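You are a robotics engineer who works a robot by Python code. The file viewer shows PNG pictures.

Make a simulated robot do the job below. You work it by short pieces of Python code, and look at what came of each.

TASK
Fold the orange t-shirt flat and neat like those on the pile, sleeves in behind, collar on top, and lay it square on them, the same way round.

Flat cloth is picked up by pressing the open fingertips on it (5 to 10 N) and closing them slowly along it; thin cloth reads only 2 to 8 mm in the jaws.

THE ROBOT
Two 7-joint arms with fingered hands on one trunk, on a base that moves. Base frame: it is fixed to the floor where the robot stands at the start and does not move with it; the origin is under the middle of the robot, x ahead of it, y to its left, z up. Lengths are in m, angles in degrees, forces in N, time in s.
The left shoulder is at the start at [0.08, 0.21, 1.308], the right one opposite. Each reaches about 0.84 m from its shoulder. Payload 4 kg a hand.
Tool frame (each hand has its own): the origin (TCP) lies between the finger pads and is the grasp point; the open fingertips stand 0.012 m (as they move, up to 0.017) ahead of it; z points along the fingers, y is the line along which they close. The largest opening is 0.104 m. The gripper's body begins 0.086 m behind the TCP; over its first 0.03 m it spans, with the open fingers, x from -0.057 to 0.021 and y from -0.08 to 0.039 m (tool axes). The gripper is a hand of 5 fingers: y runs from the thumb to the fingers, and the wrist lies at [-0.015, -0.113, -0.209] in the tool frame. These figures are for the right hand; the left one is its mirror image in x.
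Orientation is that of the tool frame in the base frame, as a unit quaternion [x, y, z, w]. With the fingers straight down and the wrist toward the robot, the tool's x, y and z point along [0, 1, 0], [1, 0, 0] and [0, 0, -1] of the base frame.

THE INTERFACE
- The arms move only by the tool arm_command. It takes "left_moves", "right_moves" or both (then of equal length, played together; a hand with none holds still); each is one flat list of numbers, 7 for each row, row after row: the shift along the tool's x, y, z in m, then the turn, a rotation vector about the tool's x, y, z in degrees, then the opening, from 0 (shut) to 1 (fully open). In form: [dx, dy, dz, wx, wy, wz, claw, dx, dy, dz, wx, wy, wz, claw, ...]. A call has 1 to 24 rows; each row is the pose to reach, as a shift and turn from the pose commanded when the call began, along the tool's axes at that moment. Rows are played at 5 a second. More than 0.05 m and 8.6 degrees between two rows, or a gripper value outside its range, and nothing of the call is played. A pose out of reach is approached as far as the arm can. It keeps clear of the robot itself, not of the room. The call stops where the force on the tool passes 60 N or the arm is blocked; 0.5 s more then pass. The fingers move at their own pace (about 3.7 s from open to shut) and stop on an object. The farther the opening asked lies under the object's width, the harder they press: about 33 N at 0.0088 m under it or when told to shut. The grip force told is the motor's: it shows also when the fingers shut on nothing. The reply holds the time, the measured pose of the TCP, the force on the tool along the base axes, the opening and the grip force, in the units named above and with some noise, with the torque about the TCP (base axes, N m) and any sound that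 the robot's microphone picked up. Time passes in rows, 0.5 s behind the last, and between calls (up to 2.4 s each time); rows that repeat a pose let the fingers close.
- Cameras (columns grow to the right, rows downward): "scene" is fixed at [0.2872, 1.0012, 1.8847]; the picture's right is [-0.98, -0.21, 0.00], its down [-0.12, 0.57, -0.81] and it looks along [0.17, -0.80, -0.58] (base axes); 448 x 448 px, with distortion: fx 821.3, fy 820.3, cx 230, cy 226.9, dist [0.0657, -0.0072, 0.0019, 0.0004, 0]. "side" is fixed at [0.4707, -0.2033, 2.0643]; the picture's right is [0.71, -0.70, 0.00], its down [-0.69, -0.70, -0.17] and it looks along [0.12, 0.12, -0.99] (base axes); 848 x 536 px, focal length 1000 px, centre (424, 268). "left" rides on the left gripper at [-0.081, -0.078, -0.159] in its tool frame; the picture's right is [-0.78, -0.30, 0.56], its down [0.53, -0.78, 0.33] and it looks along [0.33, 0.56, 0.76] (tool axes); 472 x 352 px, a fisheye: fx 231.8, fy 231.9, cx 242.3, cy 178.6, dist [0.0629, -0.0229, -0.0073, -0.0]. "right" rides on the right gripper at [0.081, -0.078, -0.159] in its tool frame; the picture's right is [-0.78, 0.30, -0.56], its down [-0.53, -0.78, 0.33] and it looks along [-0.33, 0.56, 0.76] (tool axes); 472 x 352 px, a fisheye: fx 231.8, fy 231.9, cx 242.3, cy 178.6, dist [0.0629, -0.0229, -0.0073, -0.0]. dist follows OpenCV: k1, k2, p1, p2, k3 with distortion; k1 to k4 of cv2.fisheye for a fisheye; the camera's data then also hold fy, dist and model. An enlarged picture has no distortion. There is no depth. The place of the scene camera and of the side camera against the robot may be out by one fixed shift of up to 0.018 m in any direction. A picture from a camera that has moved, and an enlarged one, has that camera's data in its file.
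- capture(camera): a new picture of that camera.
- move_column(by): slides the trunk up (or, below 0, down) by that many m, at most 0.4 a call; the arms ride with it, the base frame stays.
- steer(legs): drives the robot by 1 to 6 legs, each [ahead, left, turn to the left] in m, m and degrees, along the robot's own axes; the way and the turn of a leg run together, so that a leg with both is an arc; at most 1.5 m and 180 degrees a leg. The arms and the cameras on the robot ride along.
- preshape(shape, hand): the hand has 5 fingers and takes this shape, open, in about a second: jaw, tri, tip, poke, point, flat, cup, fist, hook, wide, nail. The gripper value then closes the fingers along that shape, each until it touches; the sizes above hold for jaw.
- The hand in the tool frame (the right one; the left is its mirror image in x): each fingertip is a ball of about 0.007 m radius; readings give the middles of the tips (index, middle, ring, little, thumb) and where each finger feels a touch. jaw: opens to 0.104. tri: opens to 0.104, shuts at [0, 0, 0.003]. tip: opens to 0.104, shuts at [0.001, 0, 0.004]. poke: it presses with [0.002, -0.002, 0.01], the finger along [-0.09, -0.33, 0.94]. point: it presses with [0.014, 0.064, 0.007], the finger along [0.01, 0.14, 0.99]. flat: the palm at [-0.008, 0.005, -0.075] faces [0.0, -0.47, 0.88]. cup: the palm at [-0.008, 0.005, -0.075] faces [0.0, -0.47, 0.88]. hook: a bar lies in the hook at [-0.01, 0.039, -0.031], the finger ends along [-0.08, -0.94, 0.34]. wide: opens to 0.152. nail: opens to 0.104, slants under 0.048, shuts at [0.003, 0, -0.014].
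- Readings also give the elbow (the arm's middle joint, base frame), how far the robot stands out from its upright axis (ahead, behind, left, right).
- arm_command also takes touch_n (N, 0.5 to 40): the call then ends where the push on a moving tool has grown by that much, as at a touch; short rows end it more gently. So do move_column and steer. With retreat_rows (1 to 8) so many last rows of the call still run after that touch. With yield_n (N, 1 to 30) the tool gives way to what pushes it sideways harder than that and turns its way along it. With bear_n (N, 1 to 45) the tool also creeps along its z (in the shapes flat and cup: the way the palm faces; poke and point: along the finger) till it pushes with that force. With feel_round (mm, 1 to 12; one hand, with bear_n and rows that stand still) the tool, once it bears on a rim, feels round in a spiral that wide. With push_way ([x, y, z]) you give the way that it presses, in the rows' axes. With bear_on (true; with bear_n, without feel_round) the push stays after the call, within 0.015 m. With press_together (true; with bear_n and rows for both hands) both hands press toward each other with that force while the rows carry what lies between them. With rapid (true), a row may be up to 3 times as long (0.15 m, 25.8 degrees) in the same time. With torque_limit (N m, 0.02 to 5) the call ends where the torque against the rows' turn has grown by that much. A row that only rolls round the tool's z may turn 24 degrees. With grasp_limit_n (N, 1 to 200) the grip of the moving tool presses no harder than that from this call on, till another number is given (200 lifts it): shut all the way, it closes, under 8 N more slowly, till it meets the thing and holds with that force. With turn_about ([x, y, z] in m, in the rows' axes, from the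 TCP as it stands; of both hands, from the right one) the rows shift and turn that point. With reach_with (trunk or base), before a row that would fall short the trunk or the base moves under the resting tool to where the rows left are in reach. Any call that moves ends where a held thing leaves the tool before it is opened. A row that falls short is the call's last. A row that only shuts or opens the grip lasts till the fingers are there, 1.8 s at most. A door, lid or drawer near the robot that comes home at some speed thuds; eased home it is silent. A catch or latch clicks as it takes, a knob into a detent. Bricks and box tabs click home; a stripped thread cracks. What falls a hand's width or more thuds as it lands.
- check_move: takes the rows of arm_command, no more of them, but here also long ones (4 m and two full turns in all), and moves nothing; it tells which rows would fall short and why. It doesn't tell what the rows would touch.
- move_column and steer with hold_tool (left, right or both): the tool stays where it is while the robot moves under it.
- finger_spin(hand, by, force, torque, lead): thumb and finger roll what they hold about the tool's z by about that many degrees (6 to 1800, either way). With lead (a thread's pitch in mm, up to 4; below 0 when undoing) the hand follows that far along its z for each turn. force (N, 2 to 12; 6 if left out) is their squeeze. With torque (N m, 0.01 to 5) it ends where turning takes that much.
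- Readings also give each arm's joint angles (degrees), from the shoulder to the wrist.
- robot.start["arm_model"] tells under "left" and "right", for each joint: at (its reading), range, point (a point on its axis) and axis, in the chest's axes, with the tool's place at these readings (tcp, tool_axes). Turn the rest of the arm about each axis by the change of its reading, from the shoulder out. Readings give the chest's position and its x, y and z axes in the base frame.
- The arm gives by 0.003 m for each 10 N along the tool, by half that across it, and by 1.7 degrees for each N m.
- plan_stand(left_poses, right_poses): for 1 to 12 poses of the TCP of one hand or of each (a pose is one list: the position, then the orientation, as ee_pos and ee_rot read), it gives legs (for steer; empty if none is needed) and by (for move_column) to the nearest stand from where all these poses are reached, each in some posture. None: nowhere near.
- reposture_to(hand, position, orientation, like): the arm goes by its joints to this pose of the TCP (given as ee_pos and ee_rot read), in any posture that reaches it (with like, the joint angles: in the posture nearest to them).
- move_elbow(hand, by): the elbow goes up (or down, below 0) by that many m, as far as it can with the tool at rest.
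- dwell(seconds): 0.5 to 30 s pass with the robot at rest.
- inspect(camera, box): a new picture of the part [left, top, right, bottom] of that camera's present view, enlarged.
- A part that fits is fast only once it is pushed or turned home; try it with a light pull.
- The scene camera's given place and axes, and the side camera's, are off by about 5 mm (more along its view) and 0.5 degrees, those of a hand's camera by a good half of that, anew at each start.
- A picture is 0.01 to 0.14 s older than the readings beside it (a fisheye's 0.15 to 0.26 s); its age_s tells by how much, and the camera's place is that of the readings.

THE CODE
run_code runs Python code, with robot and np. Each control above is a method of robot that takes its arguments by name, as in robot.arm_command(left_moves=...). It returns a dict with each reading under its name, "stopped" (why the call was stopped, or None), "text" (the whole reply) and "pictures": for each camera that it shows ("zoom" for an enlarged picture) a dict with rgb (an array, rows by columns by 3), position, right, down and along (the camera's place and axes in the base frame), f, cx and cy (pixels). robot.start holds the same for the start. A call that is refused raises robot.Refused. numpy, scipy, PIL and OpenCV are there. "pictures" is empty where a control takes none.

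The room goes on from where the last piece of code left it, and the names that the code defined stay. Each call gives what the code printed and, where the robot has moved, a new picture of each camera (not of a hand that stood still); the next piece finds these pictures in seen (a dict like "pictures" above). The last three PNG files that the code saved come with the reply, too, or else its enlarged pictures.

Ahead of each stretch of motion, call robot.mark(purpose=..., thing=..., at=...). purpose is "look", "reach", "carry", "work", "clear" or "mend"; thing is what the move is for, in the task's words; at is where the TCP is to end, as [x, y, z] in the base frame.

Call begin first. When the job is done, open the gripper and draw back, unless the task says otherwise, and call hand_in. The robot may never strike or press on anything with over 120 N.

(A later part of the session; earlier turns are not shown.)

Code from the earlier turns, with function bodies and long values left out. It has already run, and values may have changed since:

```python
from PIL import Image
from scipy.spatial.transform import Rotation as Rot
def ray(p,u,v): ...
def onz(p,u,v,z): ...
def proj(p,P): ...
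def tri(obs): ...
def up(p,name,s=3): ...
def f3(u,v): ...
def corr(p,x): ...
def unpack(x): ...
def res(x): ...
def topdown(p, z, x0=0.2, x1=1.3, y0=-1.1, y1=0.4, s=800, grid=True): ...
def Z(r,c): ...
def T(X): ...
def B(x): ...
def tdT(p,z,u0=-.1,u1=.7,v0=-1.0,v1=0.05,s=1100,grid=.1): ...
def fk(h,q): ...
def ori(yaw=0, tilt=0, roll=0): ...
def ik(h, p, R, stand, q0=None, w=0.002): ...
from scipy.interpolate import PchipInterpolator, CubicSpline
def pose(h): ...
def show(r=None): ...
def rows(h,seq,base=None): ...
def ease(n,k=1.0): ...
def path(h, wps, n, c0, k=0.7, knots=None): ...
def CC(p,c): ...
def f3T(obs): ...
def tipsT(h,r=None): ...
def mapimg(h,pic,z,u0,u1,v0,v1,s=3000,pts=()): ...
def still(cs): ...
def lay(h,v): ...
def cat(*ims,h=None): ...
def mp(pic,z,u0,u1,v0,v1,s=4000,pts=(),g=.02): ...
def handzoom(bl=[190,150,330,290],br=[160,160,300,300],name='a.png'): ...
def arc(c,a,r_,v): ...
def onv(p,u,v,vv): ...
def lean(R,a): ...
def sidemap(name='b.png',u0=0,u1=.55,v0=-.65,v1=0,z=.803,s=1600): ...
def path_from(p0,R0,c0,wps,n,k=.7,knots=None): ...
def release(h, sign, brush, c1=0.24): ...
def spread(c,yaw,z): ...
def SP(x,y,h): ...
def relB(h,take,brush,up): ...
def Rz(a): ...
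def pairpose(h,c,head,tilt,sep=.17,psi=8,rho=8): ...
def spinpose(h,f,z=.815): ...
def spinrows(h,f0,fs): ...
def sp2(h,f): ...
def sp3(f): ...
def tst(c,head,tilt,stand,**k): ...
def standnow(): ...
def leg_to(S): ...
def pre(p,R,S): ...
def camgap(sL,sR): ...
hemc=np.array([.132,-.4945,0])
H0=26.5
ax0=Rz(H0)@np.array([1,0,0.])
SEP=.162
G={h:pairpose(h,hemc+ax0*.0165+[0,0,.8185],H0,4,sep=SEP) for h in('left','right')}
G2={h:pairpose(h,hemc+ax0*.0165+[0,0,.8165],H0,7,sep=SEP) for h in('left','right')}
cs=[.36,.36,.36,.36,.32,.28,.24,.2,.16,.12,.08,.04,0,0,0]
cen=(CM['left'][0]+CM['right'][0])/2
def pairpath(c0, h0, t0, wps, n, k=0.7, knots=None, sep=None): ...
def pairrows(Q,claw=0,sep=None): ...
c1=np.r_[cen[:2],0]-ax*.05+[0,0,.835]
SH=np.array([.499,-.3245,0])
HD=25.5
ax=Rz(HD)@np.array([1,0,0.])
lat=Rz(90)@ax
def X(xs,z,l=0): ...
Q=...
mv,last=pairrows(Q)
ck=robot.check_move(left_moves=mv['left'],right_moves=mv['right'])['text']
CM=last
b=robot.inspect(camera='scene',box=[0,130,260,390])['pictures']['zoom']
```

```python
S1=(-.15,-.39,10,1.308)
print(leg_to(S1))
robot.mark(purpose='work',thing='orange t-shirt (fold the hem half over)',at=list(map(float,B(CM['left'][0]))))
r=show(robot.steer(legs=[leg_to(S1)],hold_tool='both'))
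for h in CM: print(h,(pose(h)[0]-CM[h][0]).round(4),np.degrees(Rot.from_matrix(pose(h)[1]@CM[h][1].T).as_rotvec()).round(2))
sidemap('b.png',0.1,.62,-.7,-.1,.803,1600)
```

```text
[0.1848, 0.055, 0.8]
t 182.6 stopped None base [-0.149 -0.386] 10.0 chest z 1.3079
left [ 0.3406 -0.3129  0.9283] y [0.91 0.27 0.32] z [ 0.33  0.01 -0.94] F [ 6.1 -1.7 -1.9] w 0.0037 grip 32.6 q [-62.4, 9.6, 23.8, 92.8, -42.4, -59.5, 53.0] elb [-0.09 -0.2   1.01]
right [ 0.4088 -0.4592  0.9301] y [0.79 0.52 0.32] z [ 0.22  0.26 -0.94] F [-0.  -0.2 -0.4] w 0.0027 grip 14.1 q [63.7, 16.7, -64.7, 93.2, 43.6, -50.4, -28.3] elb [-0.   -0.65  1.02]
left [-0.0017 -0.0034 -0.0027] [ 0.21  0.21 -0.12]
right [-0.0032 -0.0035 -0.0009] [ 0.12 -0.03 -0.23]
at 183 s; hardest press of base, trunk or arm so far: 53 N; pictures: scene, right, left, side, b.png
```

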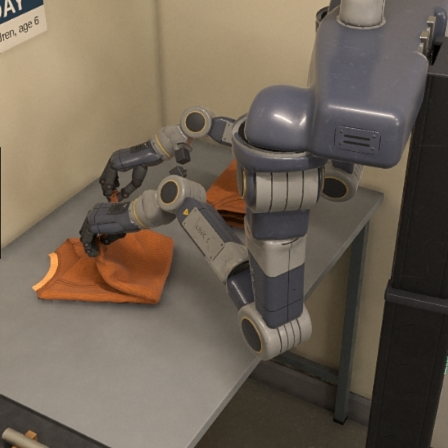

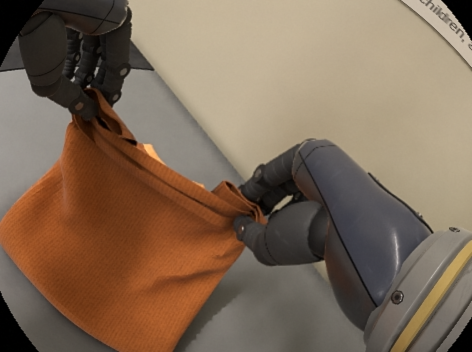

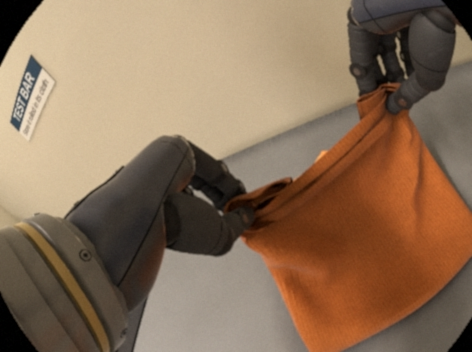

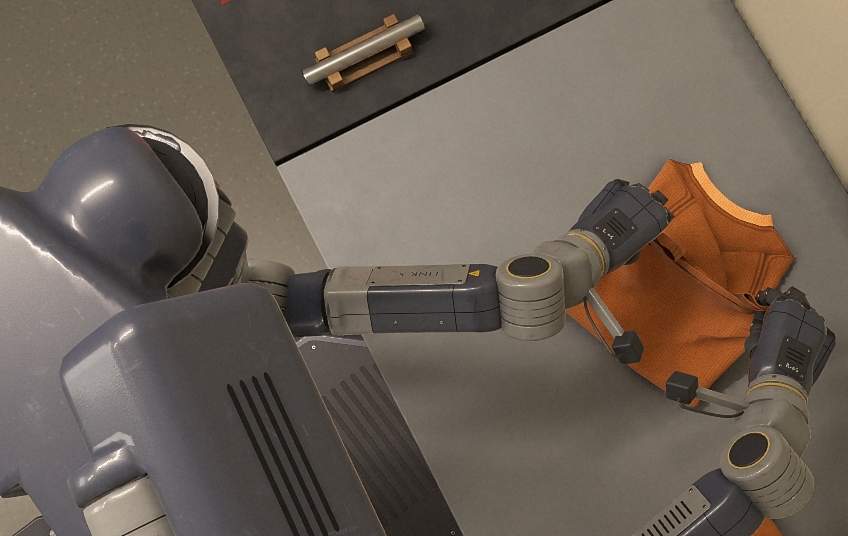

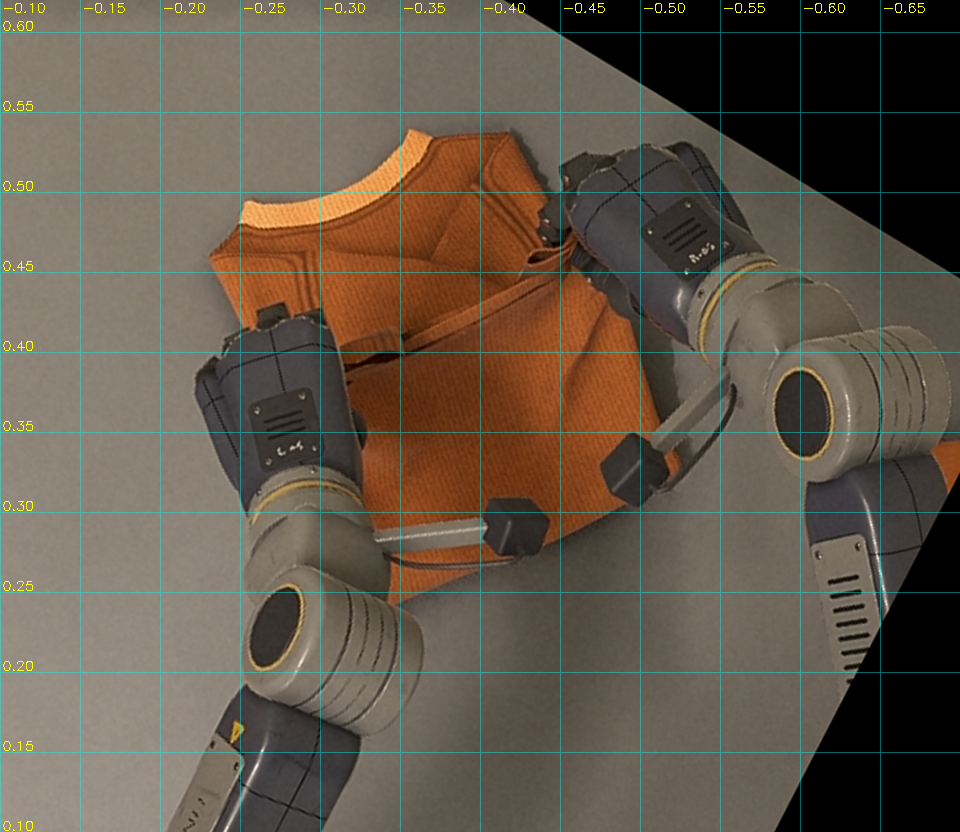

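```python
for h in CM: CM[h]=(CM[h][0]+[-.0028,-.0037,0],CM[h][1])
c2=(CM['left'][0]+CM['right'][0])/2
Q=pairpath(c2,25.5,19,[(X(-.09,.925),25.3,16),(X(-.052,.885),25,12),(X(-.03,.848),25,9)],11,k=.6)
mv,last=pairrows(Q,sep=np.linspace(.162,.164,11));SEP=.164
ck=robot.check_move(left_moves=mv['left'],right_moves=mv['right'])['text'];print(ck[:200])
assert ck.startswith('every')
robot.mark(purpose='work',thing='orange t-shirt (fold the hem half over)',at=list(map(float,B(last['left'][0]))))
r=show(robot.arm_command(left_moves=mv['left'],right_moves=mv['right']));CM=last
b=robot.inspect(camera='scene',box=[10,160,190,340])['pictures']['zoom']
Image.fromarray(b['rgb']).resize((900,900),Image.LANCZOS).save('c.png')
a,b=handzoom([130,60,400,330],[80,60,350,330])
sidemap('b.png',0.2,.62,-.6,-.15,.81,2200)
```

```text
every row is in reach
left fingertips at the last pose, as now bent (base frame): [[0.94, -0.182, 0.843], [0.936, -0.165, 0.842], [0.93, -0.148, 0.843], [0.931, -0.133, 0.853], [0.928, -0.179, 0.847]]
t 185.1 stopped None base [-0.149 -0.386] 10.0 chest z 1.3079
left [ 0.4376 -0.2626  0.8453] y [0.95 0.29 0.15] z [ 0.18 -0.06 -0.98] F [2.5 0.3 1.5] w 0.0037 grip 32.5 q [-42.3, 26.4, 29.2, 63.1, -30.0, -42.8, 33.1] elb [-0.01 -0.24  1.03]
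right [ 0.5068 -0.4113  0.8469] y [0.83 0.53 0.16] z [ 0.07  0.19 -0.98] F [-2.2 -0.7  0.7] w 0.0019 grip 14.8 q [28.3, 40.2, -56.5, 52.5, 53.7, -35.6, -18.8] elb [ 0.14 -0.65  1.07]
at 185 s; hardest press of base, trunk or arm so far: 53 N; pictures: scene, right, left, side, c.png, a.png, b.png
```

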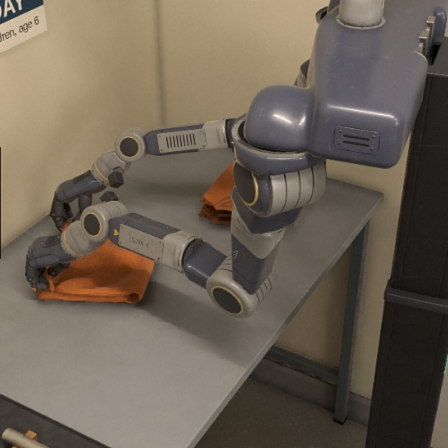

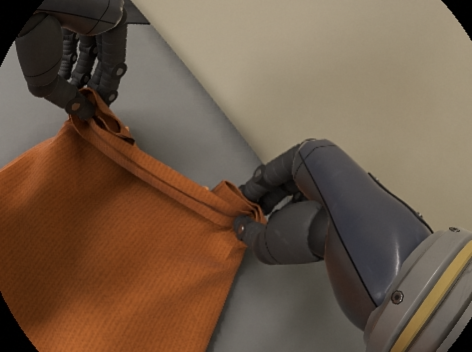

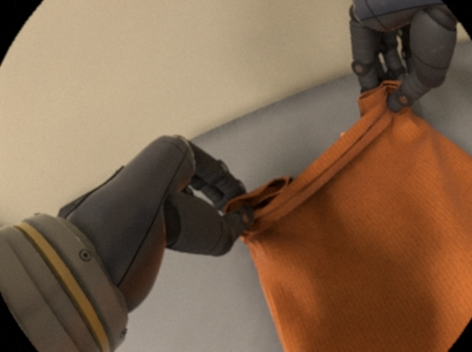

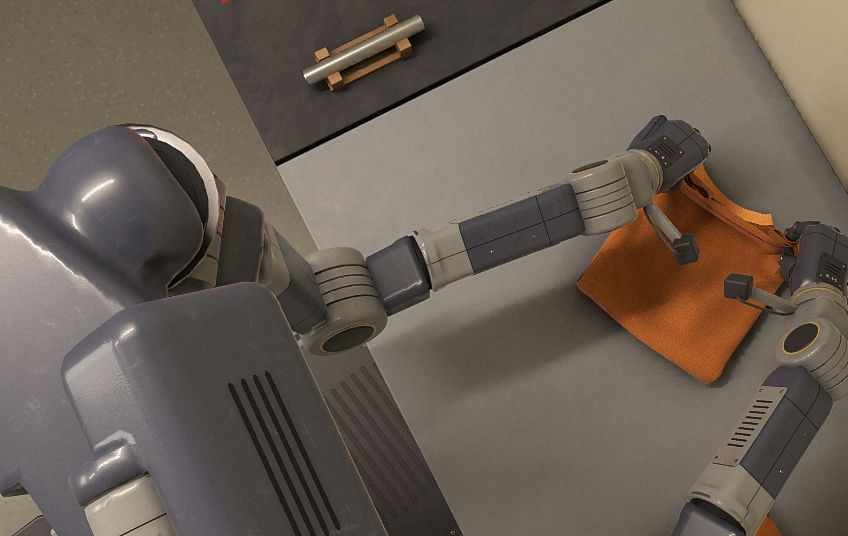

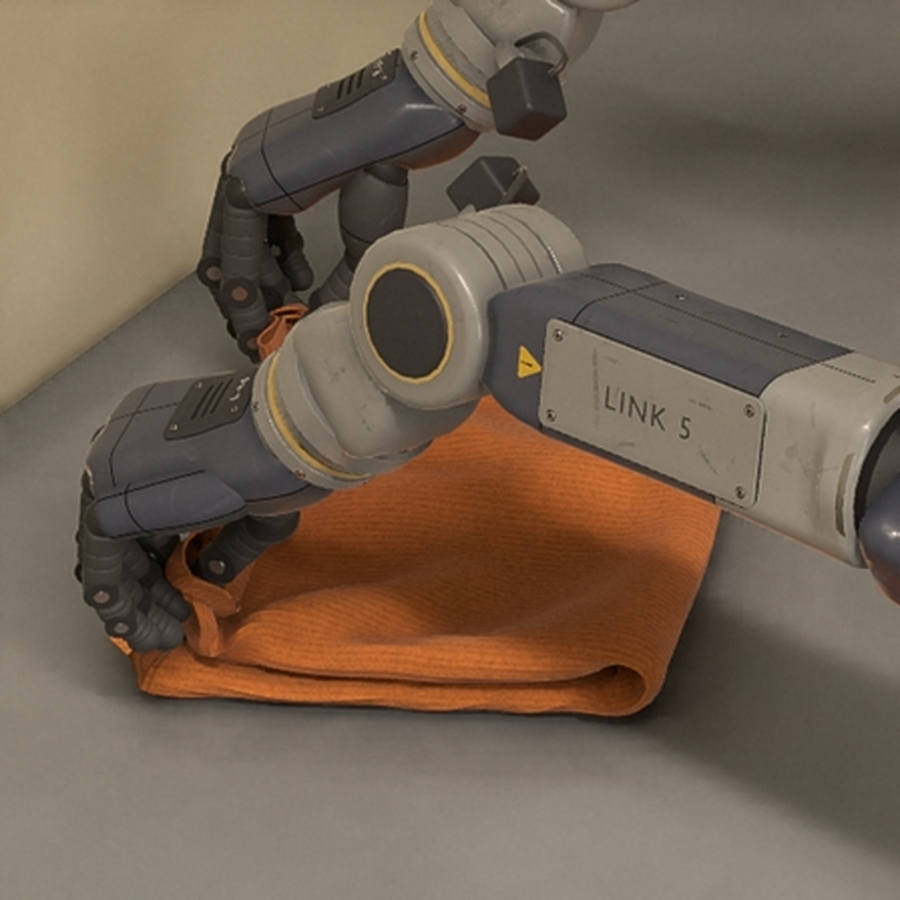

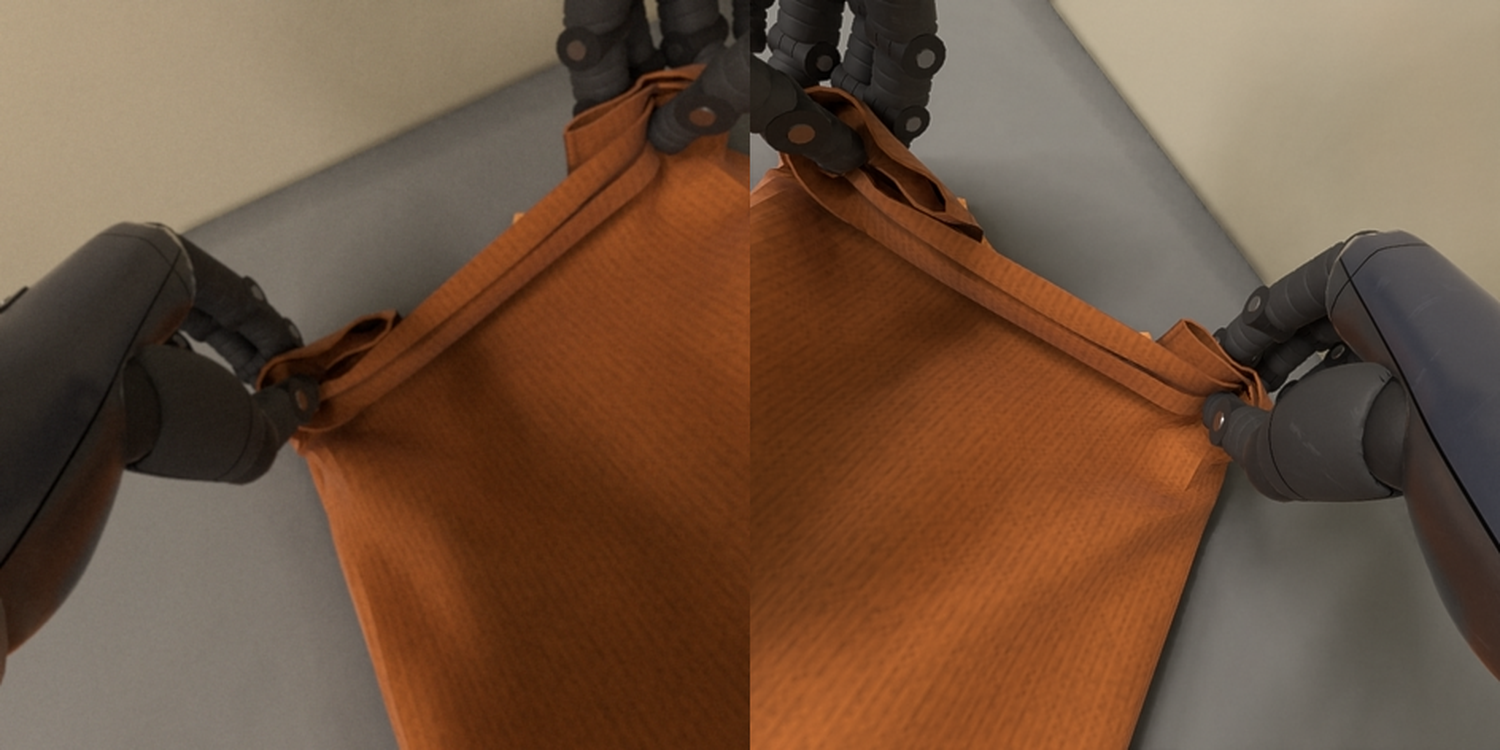

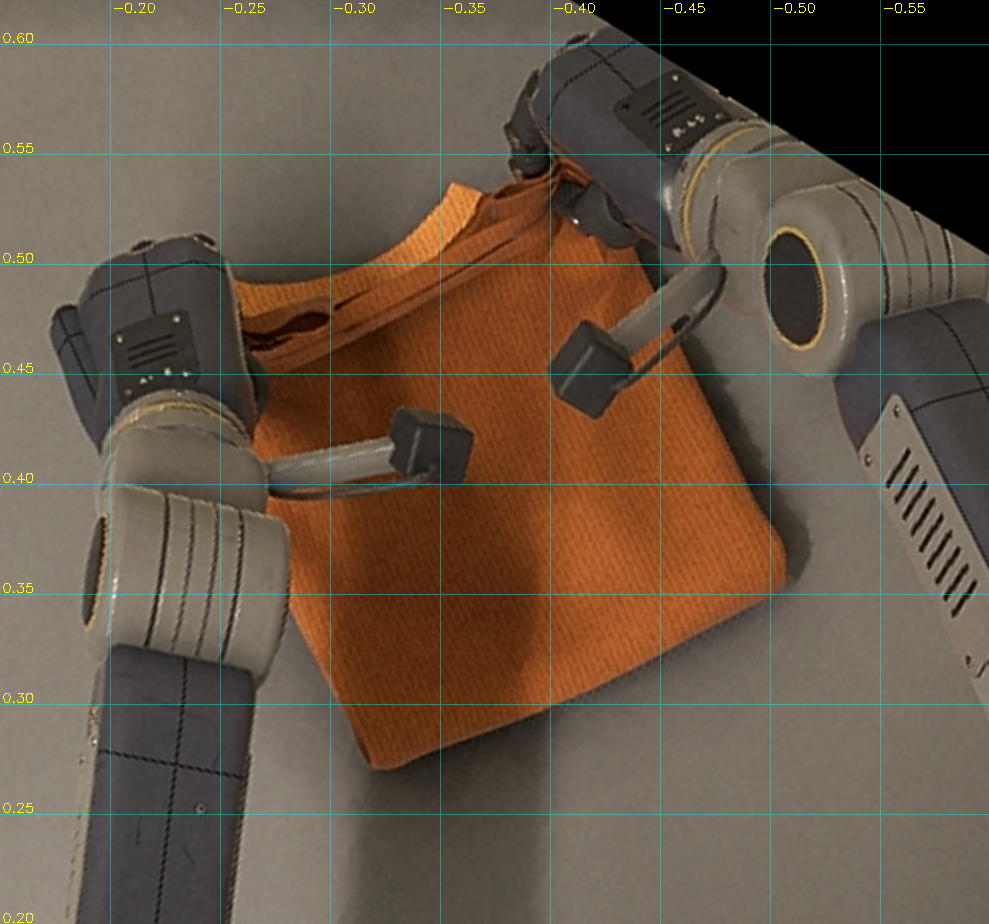

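```python
def thumbpose(h,xs,z,c,head,tilt,psi,rho,l=.082,l0=0):
    s=1 if h=='left' else -1
    R=Rz(head)@lean(ori(-s*psi,0,-s*rho),tilt)
    th=X(xs,z,l0)+Rz(head)@np.array([0,s*l,0])
    return th-R@np.array([0,-.008-.052*c,.003]),R
for h in CM:
    t=tipsT(h);print(h,'x',((t-SH)@ax).round(3),'lat',((t-SH)@lat).round(3),'z',t[:,2].round(4))
sq={h:[] for h in CM};N=11
for h in CM:
    sq[h].append((*thumbpose(h,-.040,.838,0,25,8,8,8),0))
    for i in range(1,N+1):
        f=i/N;c=.58*f
        sq[h].append((*thumbpose(h,-.042-.003*f,.833-.003*f,c,25-f,7-10*f,8-5*f,8+3*f),c))
print(camgap(sq['left'],sq['right']))
mv={h:rows(h,sq[h],base=CM[h]) for h in CM}
print(np.round(np.array(mv['left']).reshape(-1,7),3)[[0,1,5,-1]])
ck=robot.check_move(left_moves=mv['left'],right_moves=mv['right'])['text'];print(ck[:200])
```

```text
left x [-0.014 -0.016 -0.019 -0.016 -0.026] lat [0.075 0.091 0.109 0.124 0.078] z [0.843  0.8423 0.8427 0.8532 0.8464]
right x [-0.018 -0.016 -0.023 -0.02  -0.028] lat [-0.073 -0.092 -0.108 -0.125 -0.083] z [0.8451 0.8427 0.8441 0.854  0.8466]
[0.069 0.069 0.069 0.069 0.069 0.069 0.069 0.069 0.069 0.07  0.07  0.071]
[[-0.0000e+00 -3.0000e-03  6.0000e-03  9.8100e-01 -1.3900e-01 -1.3800e-01
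   0.0000e+00]
 [-0.0000e+00 -3.0000e-03  1.1000e-02  2.8000e+00 -6.7800e-01 -7.6800e-01
   5.3000e-02]
 [ 1.0000e-03  7.0000e-03  1.4000e-02  6.1450e+00 -2.1890e+00 -2.7770e+00
   2.6400e-01]
 [ 4.0000e-03  2.2000e-02  2.0000e-02  1.1123e+01 -4.1900e+00 -5.8990e+00
   5.8000e-01]]
every row is in reach
left fingertips at the last pose, as now bent (base frame): [[0.965, -0.179, 0.824], [0.959, -0.164, 0.822], [0.952, -0.147, 0.823], [0.954, -0.131, 0.832], [0.953, -0.177, 0.83]
at 185 s; hardest press of base, trunk or arm so far: 53 N; pictures: scene, side
```

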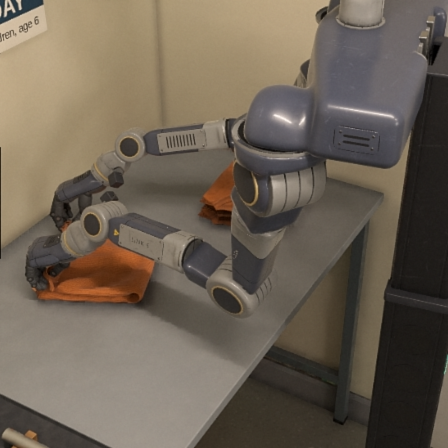

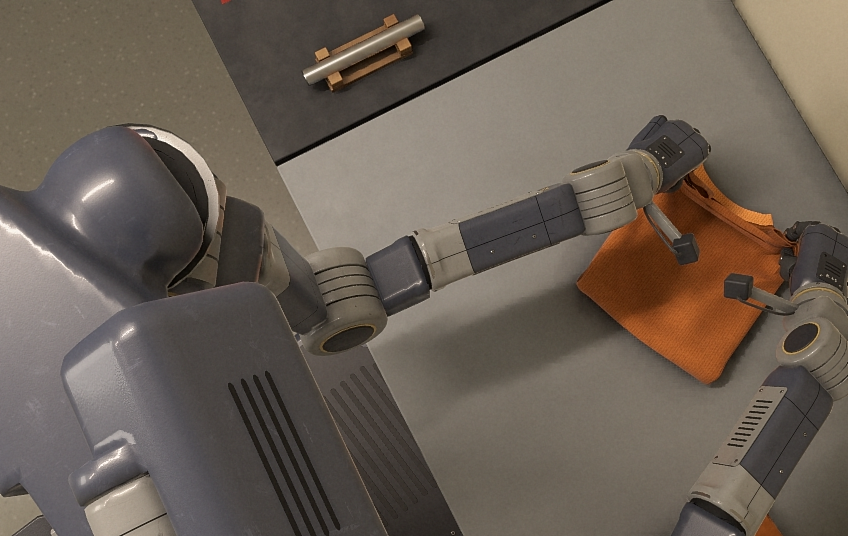

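```python
sq={h:[] for h in CM};N=11
for h in CM:
    sq[h].append((*thumbpose(h,-.041,.840,0,25,8.5,8,8),0))
    sq[h].append((*thumbpose(h,-.045,.834,0,25,7,8,8),0))
    for i in range(1,N+1):
        f=i/N;c=.58*f
        sq[h].append((*thumbpose(h,-.045,.833-.003*f,c,25-f,7-10*f,8-5*f,8+3*f),c))
mv={h:rows(h,sq[h],base=CM[h]) for h in CM}
robot.mark(purpose='reach',thing='collar end of the orange t-shirt (all layers)',at=list(map(float,B(sq['left'][-1][0]))))
r=show(robot.arm_command(left_moves=mv['left'],right_moves=mv['right']));CM={h:sq[h][-1][:2] for h in sq}
def tips():
    for h in CM:
        t=tipsT(h);print(h,'x',((t-SH)@ax).round(3),'lat',((t-SH)@lat).round(3),'z',t[:,2].round(4))
tips()
b=robot.inspect(camera='scene',box=[10,160,190,340])['pictures']['zoom']
Image.fromarray(b['rgb']).resize((900,900),Image.LANCZOS).save('c.png')
a,b=handzoom([160,70,400,310],[60,70,300,310])
sidemap('b.png',0.2,.62,-.6,-.15,.81,2200)
```

```text
t 188.4 stopped None base [-0.149 -0.386] 10.0 chest z 1.3079
left [ 0.4614 -0.2539  0.8285] y [ 0.93  0.36 -0.05] z [ 0.02 -0.19 -0.98] F [ 3.3 -1.1 -3. ] w 0.0594 grip 0.0 q [-33.7, 37.5, 31.4, 48.8, -23.8, -47.1, 27.8] elb [ 0.04 -0.24  1.06]
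right [ 0.5262 -0.4017  0.8302] y [ 0.89  0.45 -0.05] z [-0.13  0.15 -0.98] F [-0.8 -2.   1.1] w 0.0582 grip 0.0 q [14.9, 51.0, -52.5, 32.1, 58.6, -41.3, -12.2] elb [ 0.19 -0.61  1.11]
left x [ 0.033  0.034  0.036  0.039 -0.041] lat [0.071 0.087 0.105 0.12  0.082] z [0.8235 0.8199 0.8211 0.8299 0.8275]
right x [ 0.028  0.028  0.03   0.032 -0.046] lat [-0.073 -0.091 -0.107 -0.125 -0.081] z [0.8261 0.8221 0.8233 0.8317 0.829 ]
at 189 s; hardest press of base, trunk or arm so far: 53 N; pictures: scene, right, left, side, c.png, a.png, b.png
```

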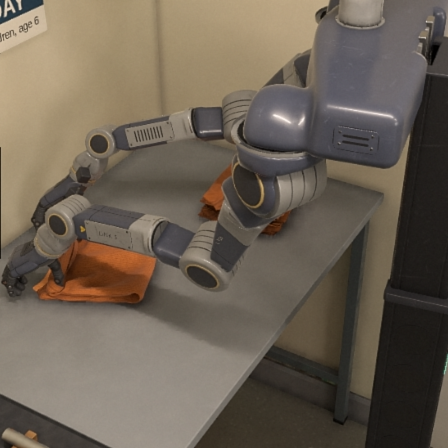

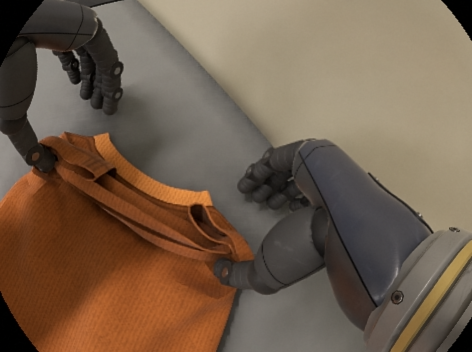

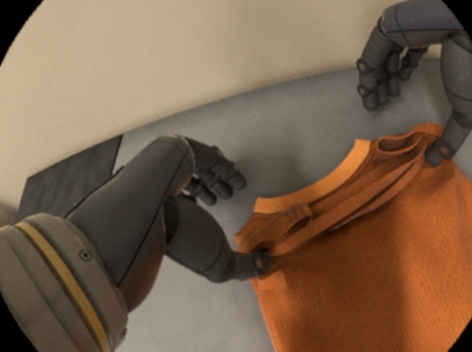

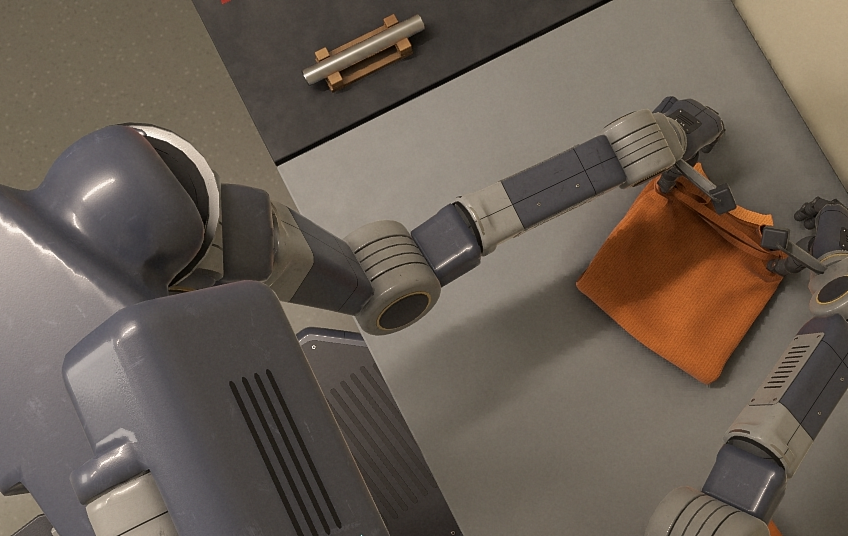

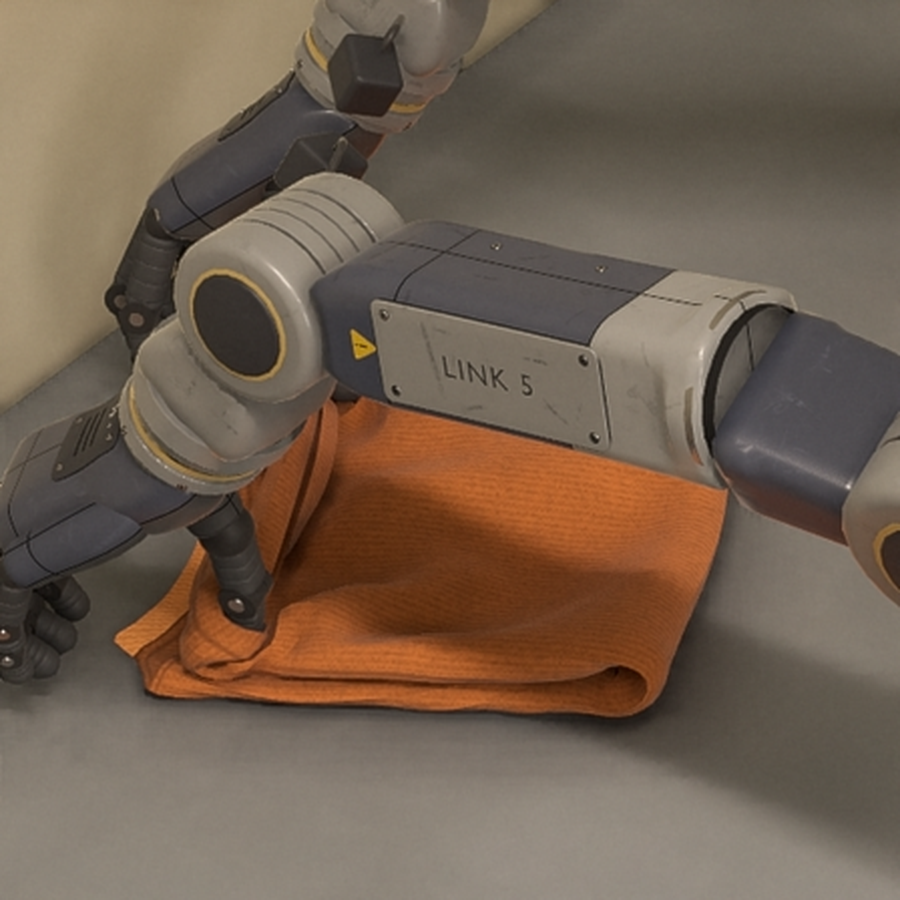

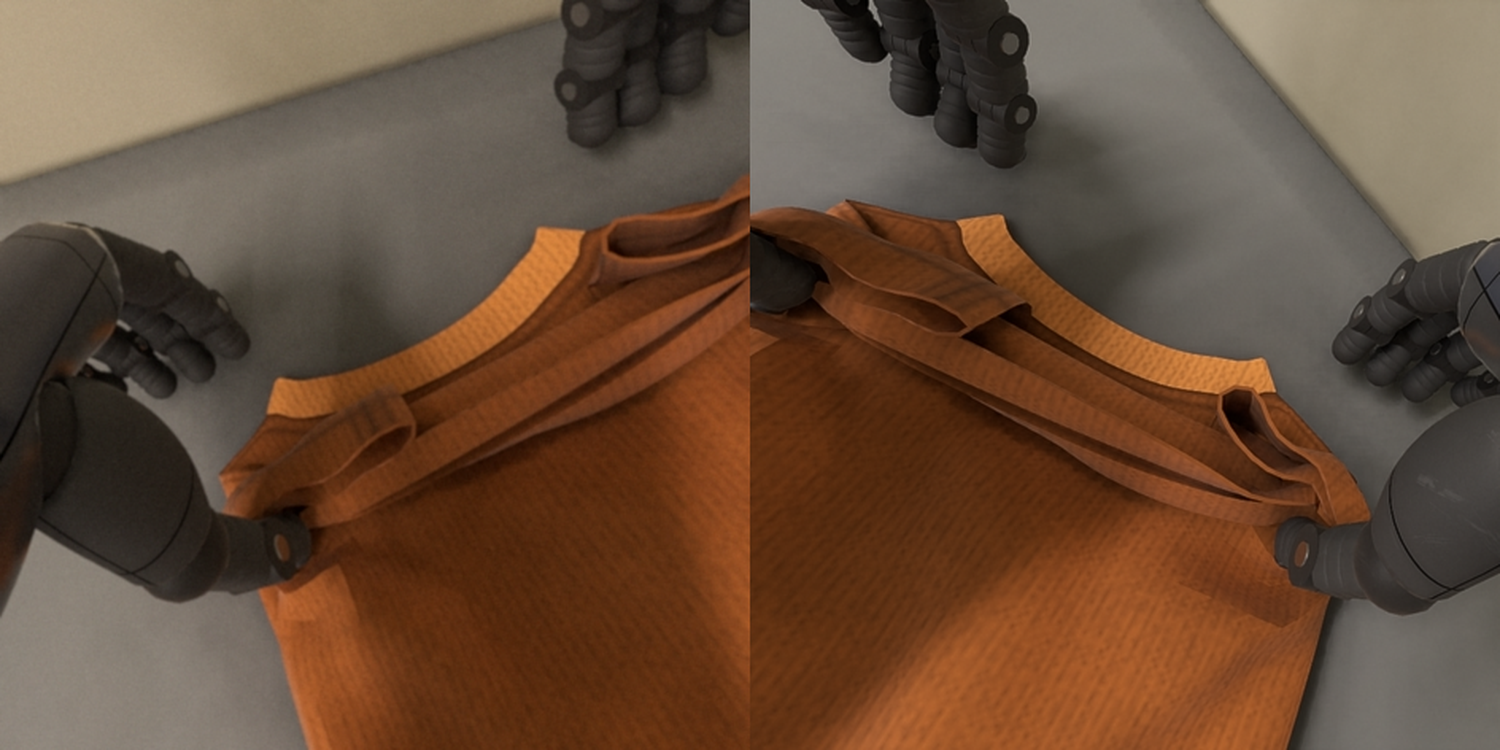

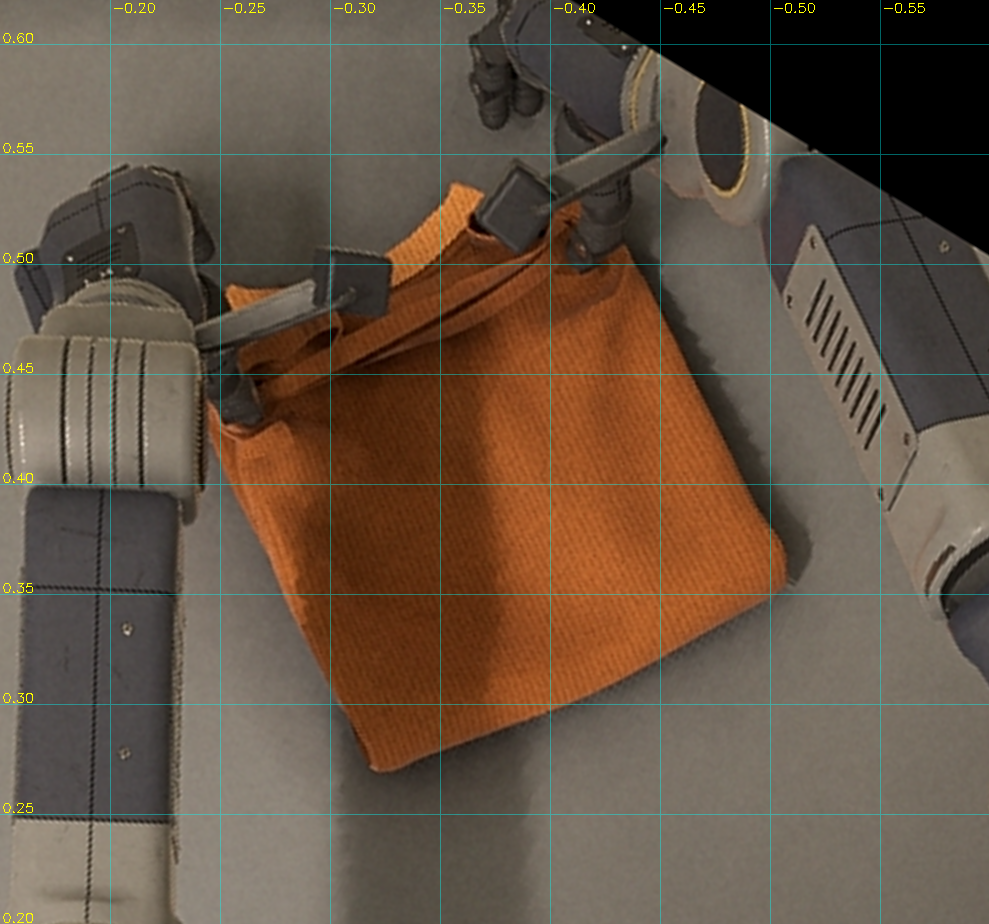

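```python
a=robot.inspect(camera='left',box=[215,185,335,305])['pictures']['zoom']
b=robot.inspect(camera='right',box=[0,100,120,220])['pictures']['zoom']
def br(x,g=.7):return (255*(x/255.)**g).astype(np.uint8)
Image.fromarray(br(cat(a['rgb'],b['rgb']))).resize((1600,800),Image.LANCZOS).save('a.png')
a=robot.inspect(camera='left',box=[350,95,470,215])['pictures']['zoom']
b=robot.inspect(camera='right',box=[150,185,270,305])['pictures']['zoom']
Image.fromarray(br(cat(a['rgb'],b['rgb']))).resize((1600,800),Image.LANCZOS).save('b.png')
b=robot.inspect(camera='scene',box=[20,235,100,315])['pictures']['zoom']
Image.fromarray(br(b['rgb'])).resize((900,900),Image.LANCZOS).save('c.png')
```

```text
at 189 s; hardest press of base, trunk or arm so far: 53 N; pictures: a.png, b.png, c.png
```

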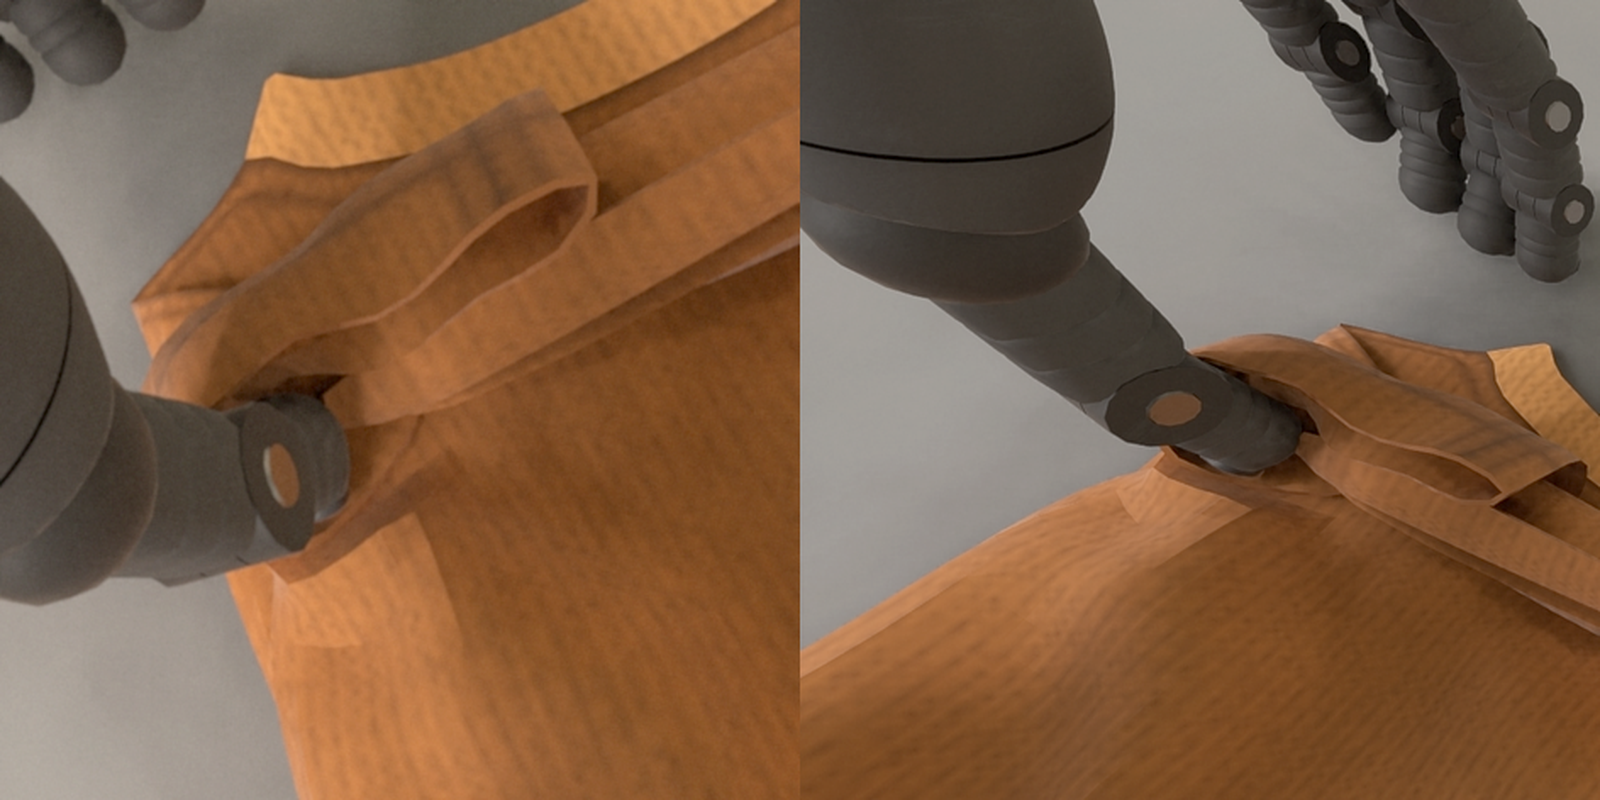

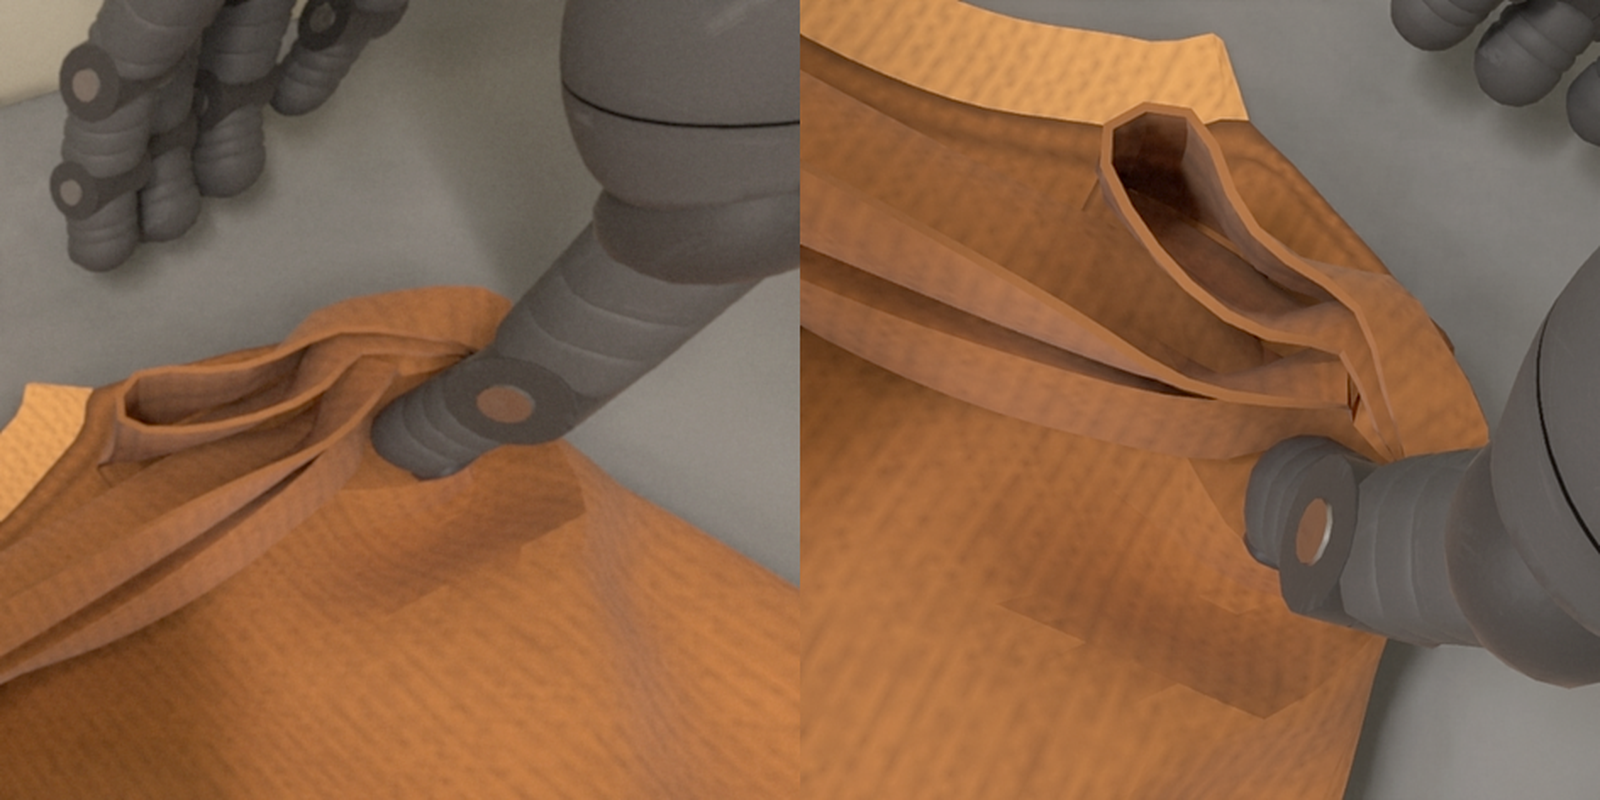

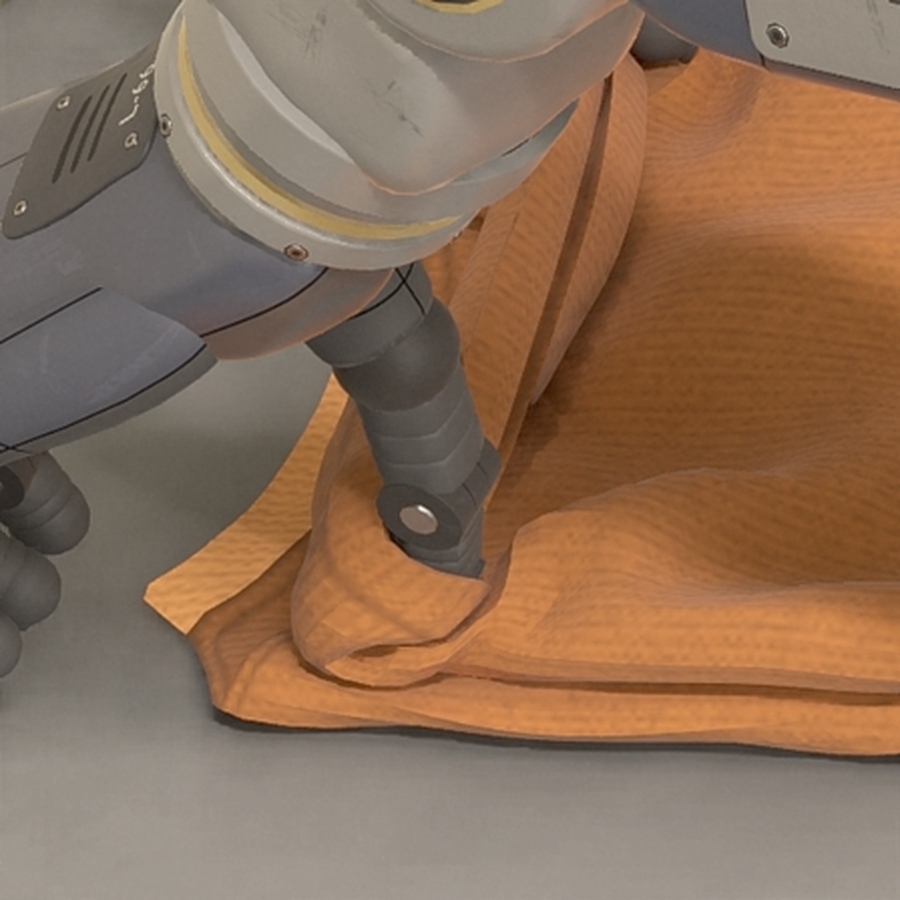

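```python
prof=[(-.040,.830,.56,-2),(-.032,.8295,.52,-1),(-.023,.829,.47,1),(-.014,.828,.42,3),(-.005,.827,.37,5),(.003,.8255,.33,6),(.010,.825,.30,7),(.014,.830,.30,8),(.012,.843,.30,8)]
sq={h:[(*thumbpose(h,x,z+(.001 if h=='left' else 0),c,24,t,3,11),c) for x,z,c,t in prof] for h in CM}
mv={h:rows(h,sq[h],base=CM[h]) for h in CM}
ck=robot.check_move(left_moves=mv['left'],right_moves=mv['right'])['text'];print(ck[:300]);print(sq['right'][-2][0])
assert ck.startswith('every')
robot.mark(purpose='work',thing='orange t-shirt (smooth the hem flat)',at=list(map(float,B(sq['left'][-1][0]))))
r=show(robot.arm_command(left_moves=mv['left'],right_moves=mv['right']));CM={h:sq[h][-1][:2] for h in sq}
tips()
b=robot.inspect(camera='scene',box=[10,200,160,350])['pictures']['zoom']
Image.fromarray(br(b['rgb'])).resize((900,900),Image.LANCZOS).save('c.png')
a,b=handzoom([190,110,430,350],[30,110,270,350])
sidemap('b.png',0.2,.62,-.6,-.15,.81,2200)
```

```text
every row is in reach
left fingertips at the last pose, as now bent (base frame): [[1.028, -0.172, 0.85], [1.027, -0.155, 0.847], [1.027, -0.137, 0.848], [1.027, -0.12, 0.857], [0.954, -0.17, 0.839]]
right fingertips at the last pose, as now bent (base frame): [[1.045, -0.317, 0.851], [1.049, -0.333
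[ 0.56569202 -0.38343954  0.83620038]
t 191.4 stopped None base [-0.149 -0.386] 10.0 chest z 1.3082
left [ 0.4981 -0.2351  0.8474] y [0.93 0.35 0.14] z [ 0.19 -0.12 -0.97] F [ 3.8 -0.8 -3. ] w 0.0283 grip 0.1 q [-32.0, 37.5, 29.2, 47.3, -30.1, -36.6, 31.5] elb [ 0.05 -0.24  1.06]
right [ 0.5639 -0.3847  0.8498] y [0.89 0.44 0.14] z [ 0.04  0.23 -0.97] F [-0.8 -0.7 -0.4] w 0.0316 grip 0.0 q [13.2, 51.4, -50.4, 29.6, 65.7, -30.5, -21.5] elb [ 0.19 -0.61  1.11]
left x [0.06  0.062 0.063 0.066 0.016] lat [0.072 0.089 0.107 0.123 0.082] z [0.8482 0.845  0.846  0.855  0.8412]
right x [0.056 0.056 0.056 0.058 0.009] lat [-0.075 -0.092 -0.11  -0.126 -0.082] z [0.8501 0.8481 0.8477 0.8579 0.8438]
at 191 s; hardest press of base, trunk or arm so far: 53 N; pictures: scene, right, left, side, c.png, a.png, b.png
```

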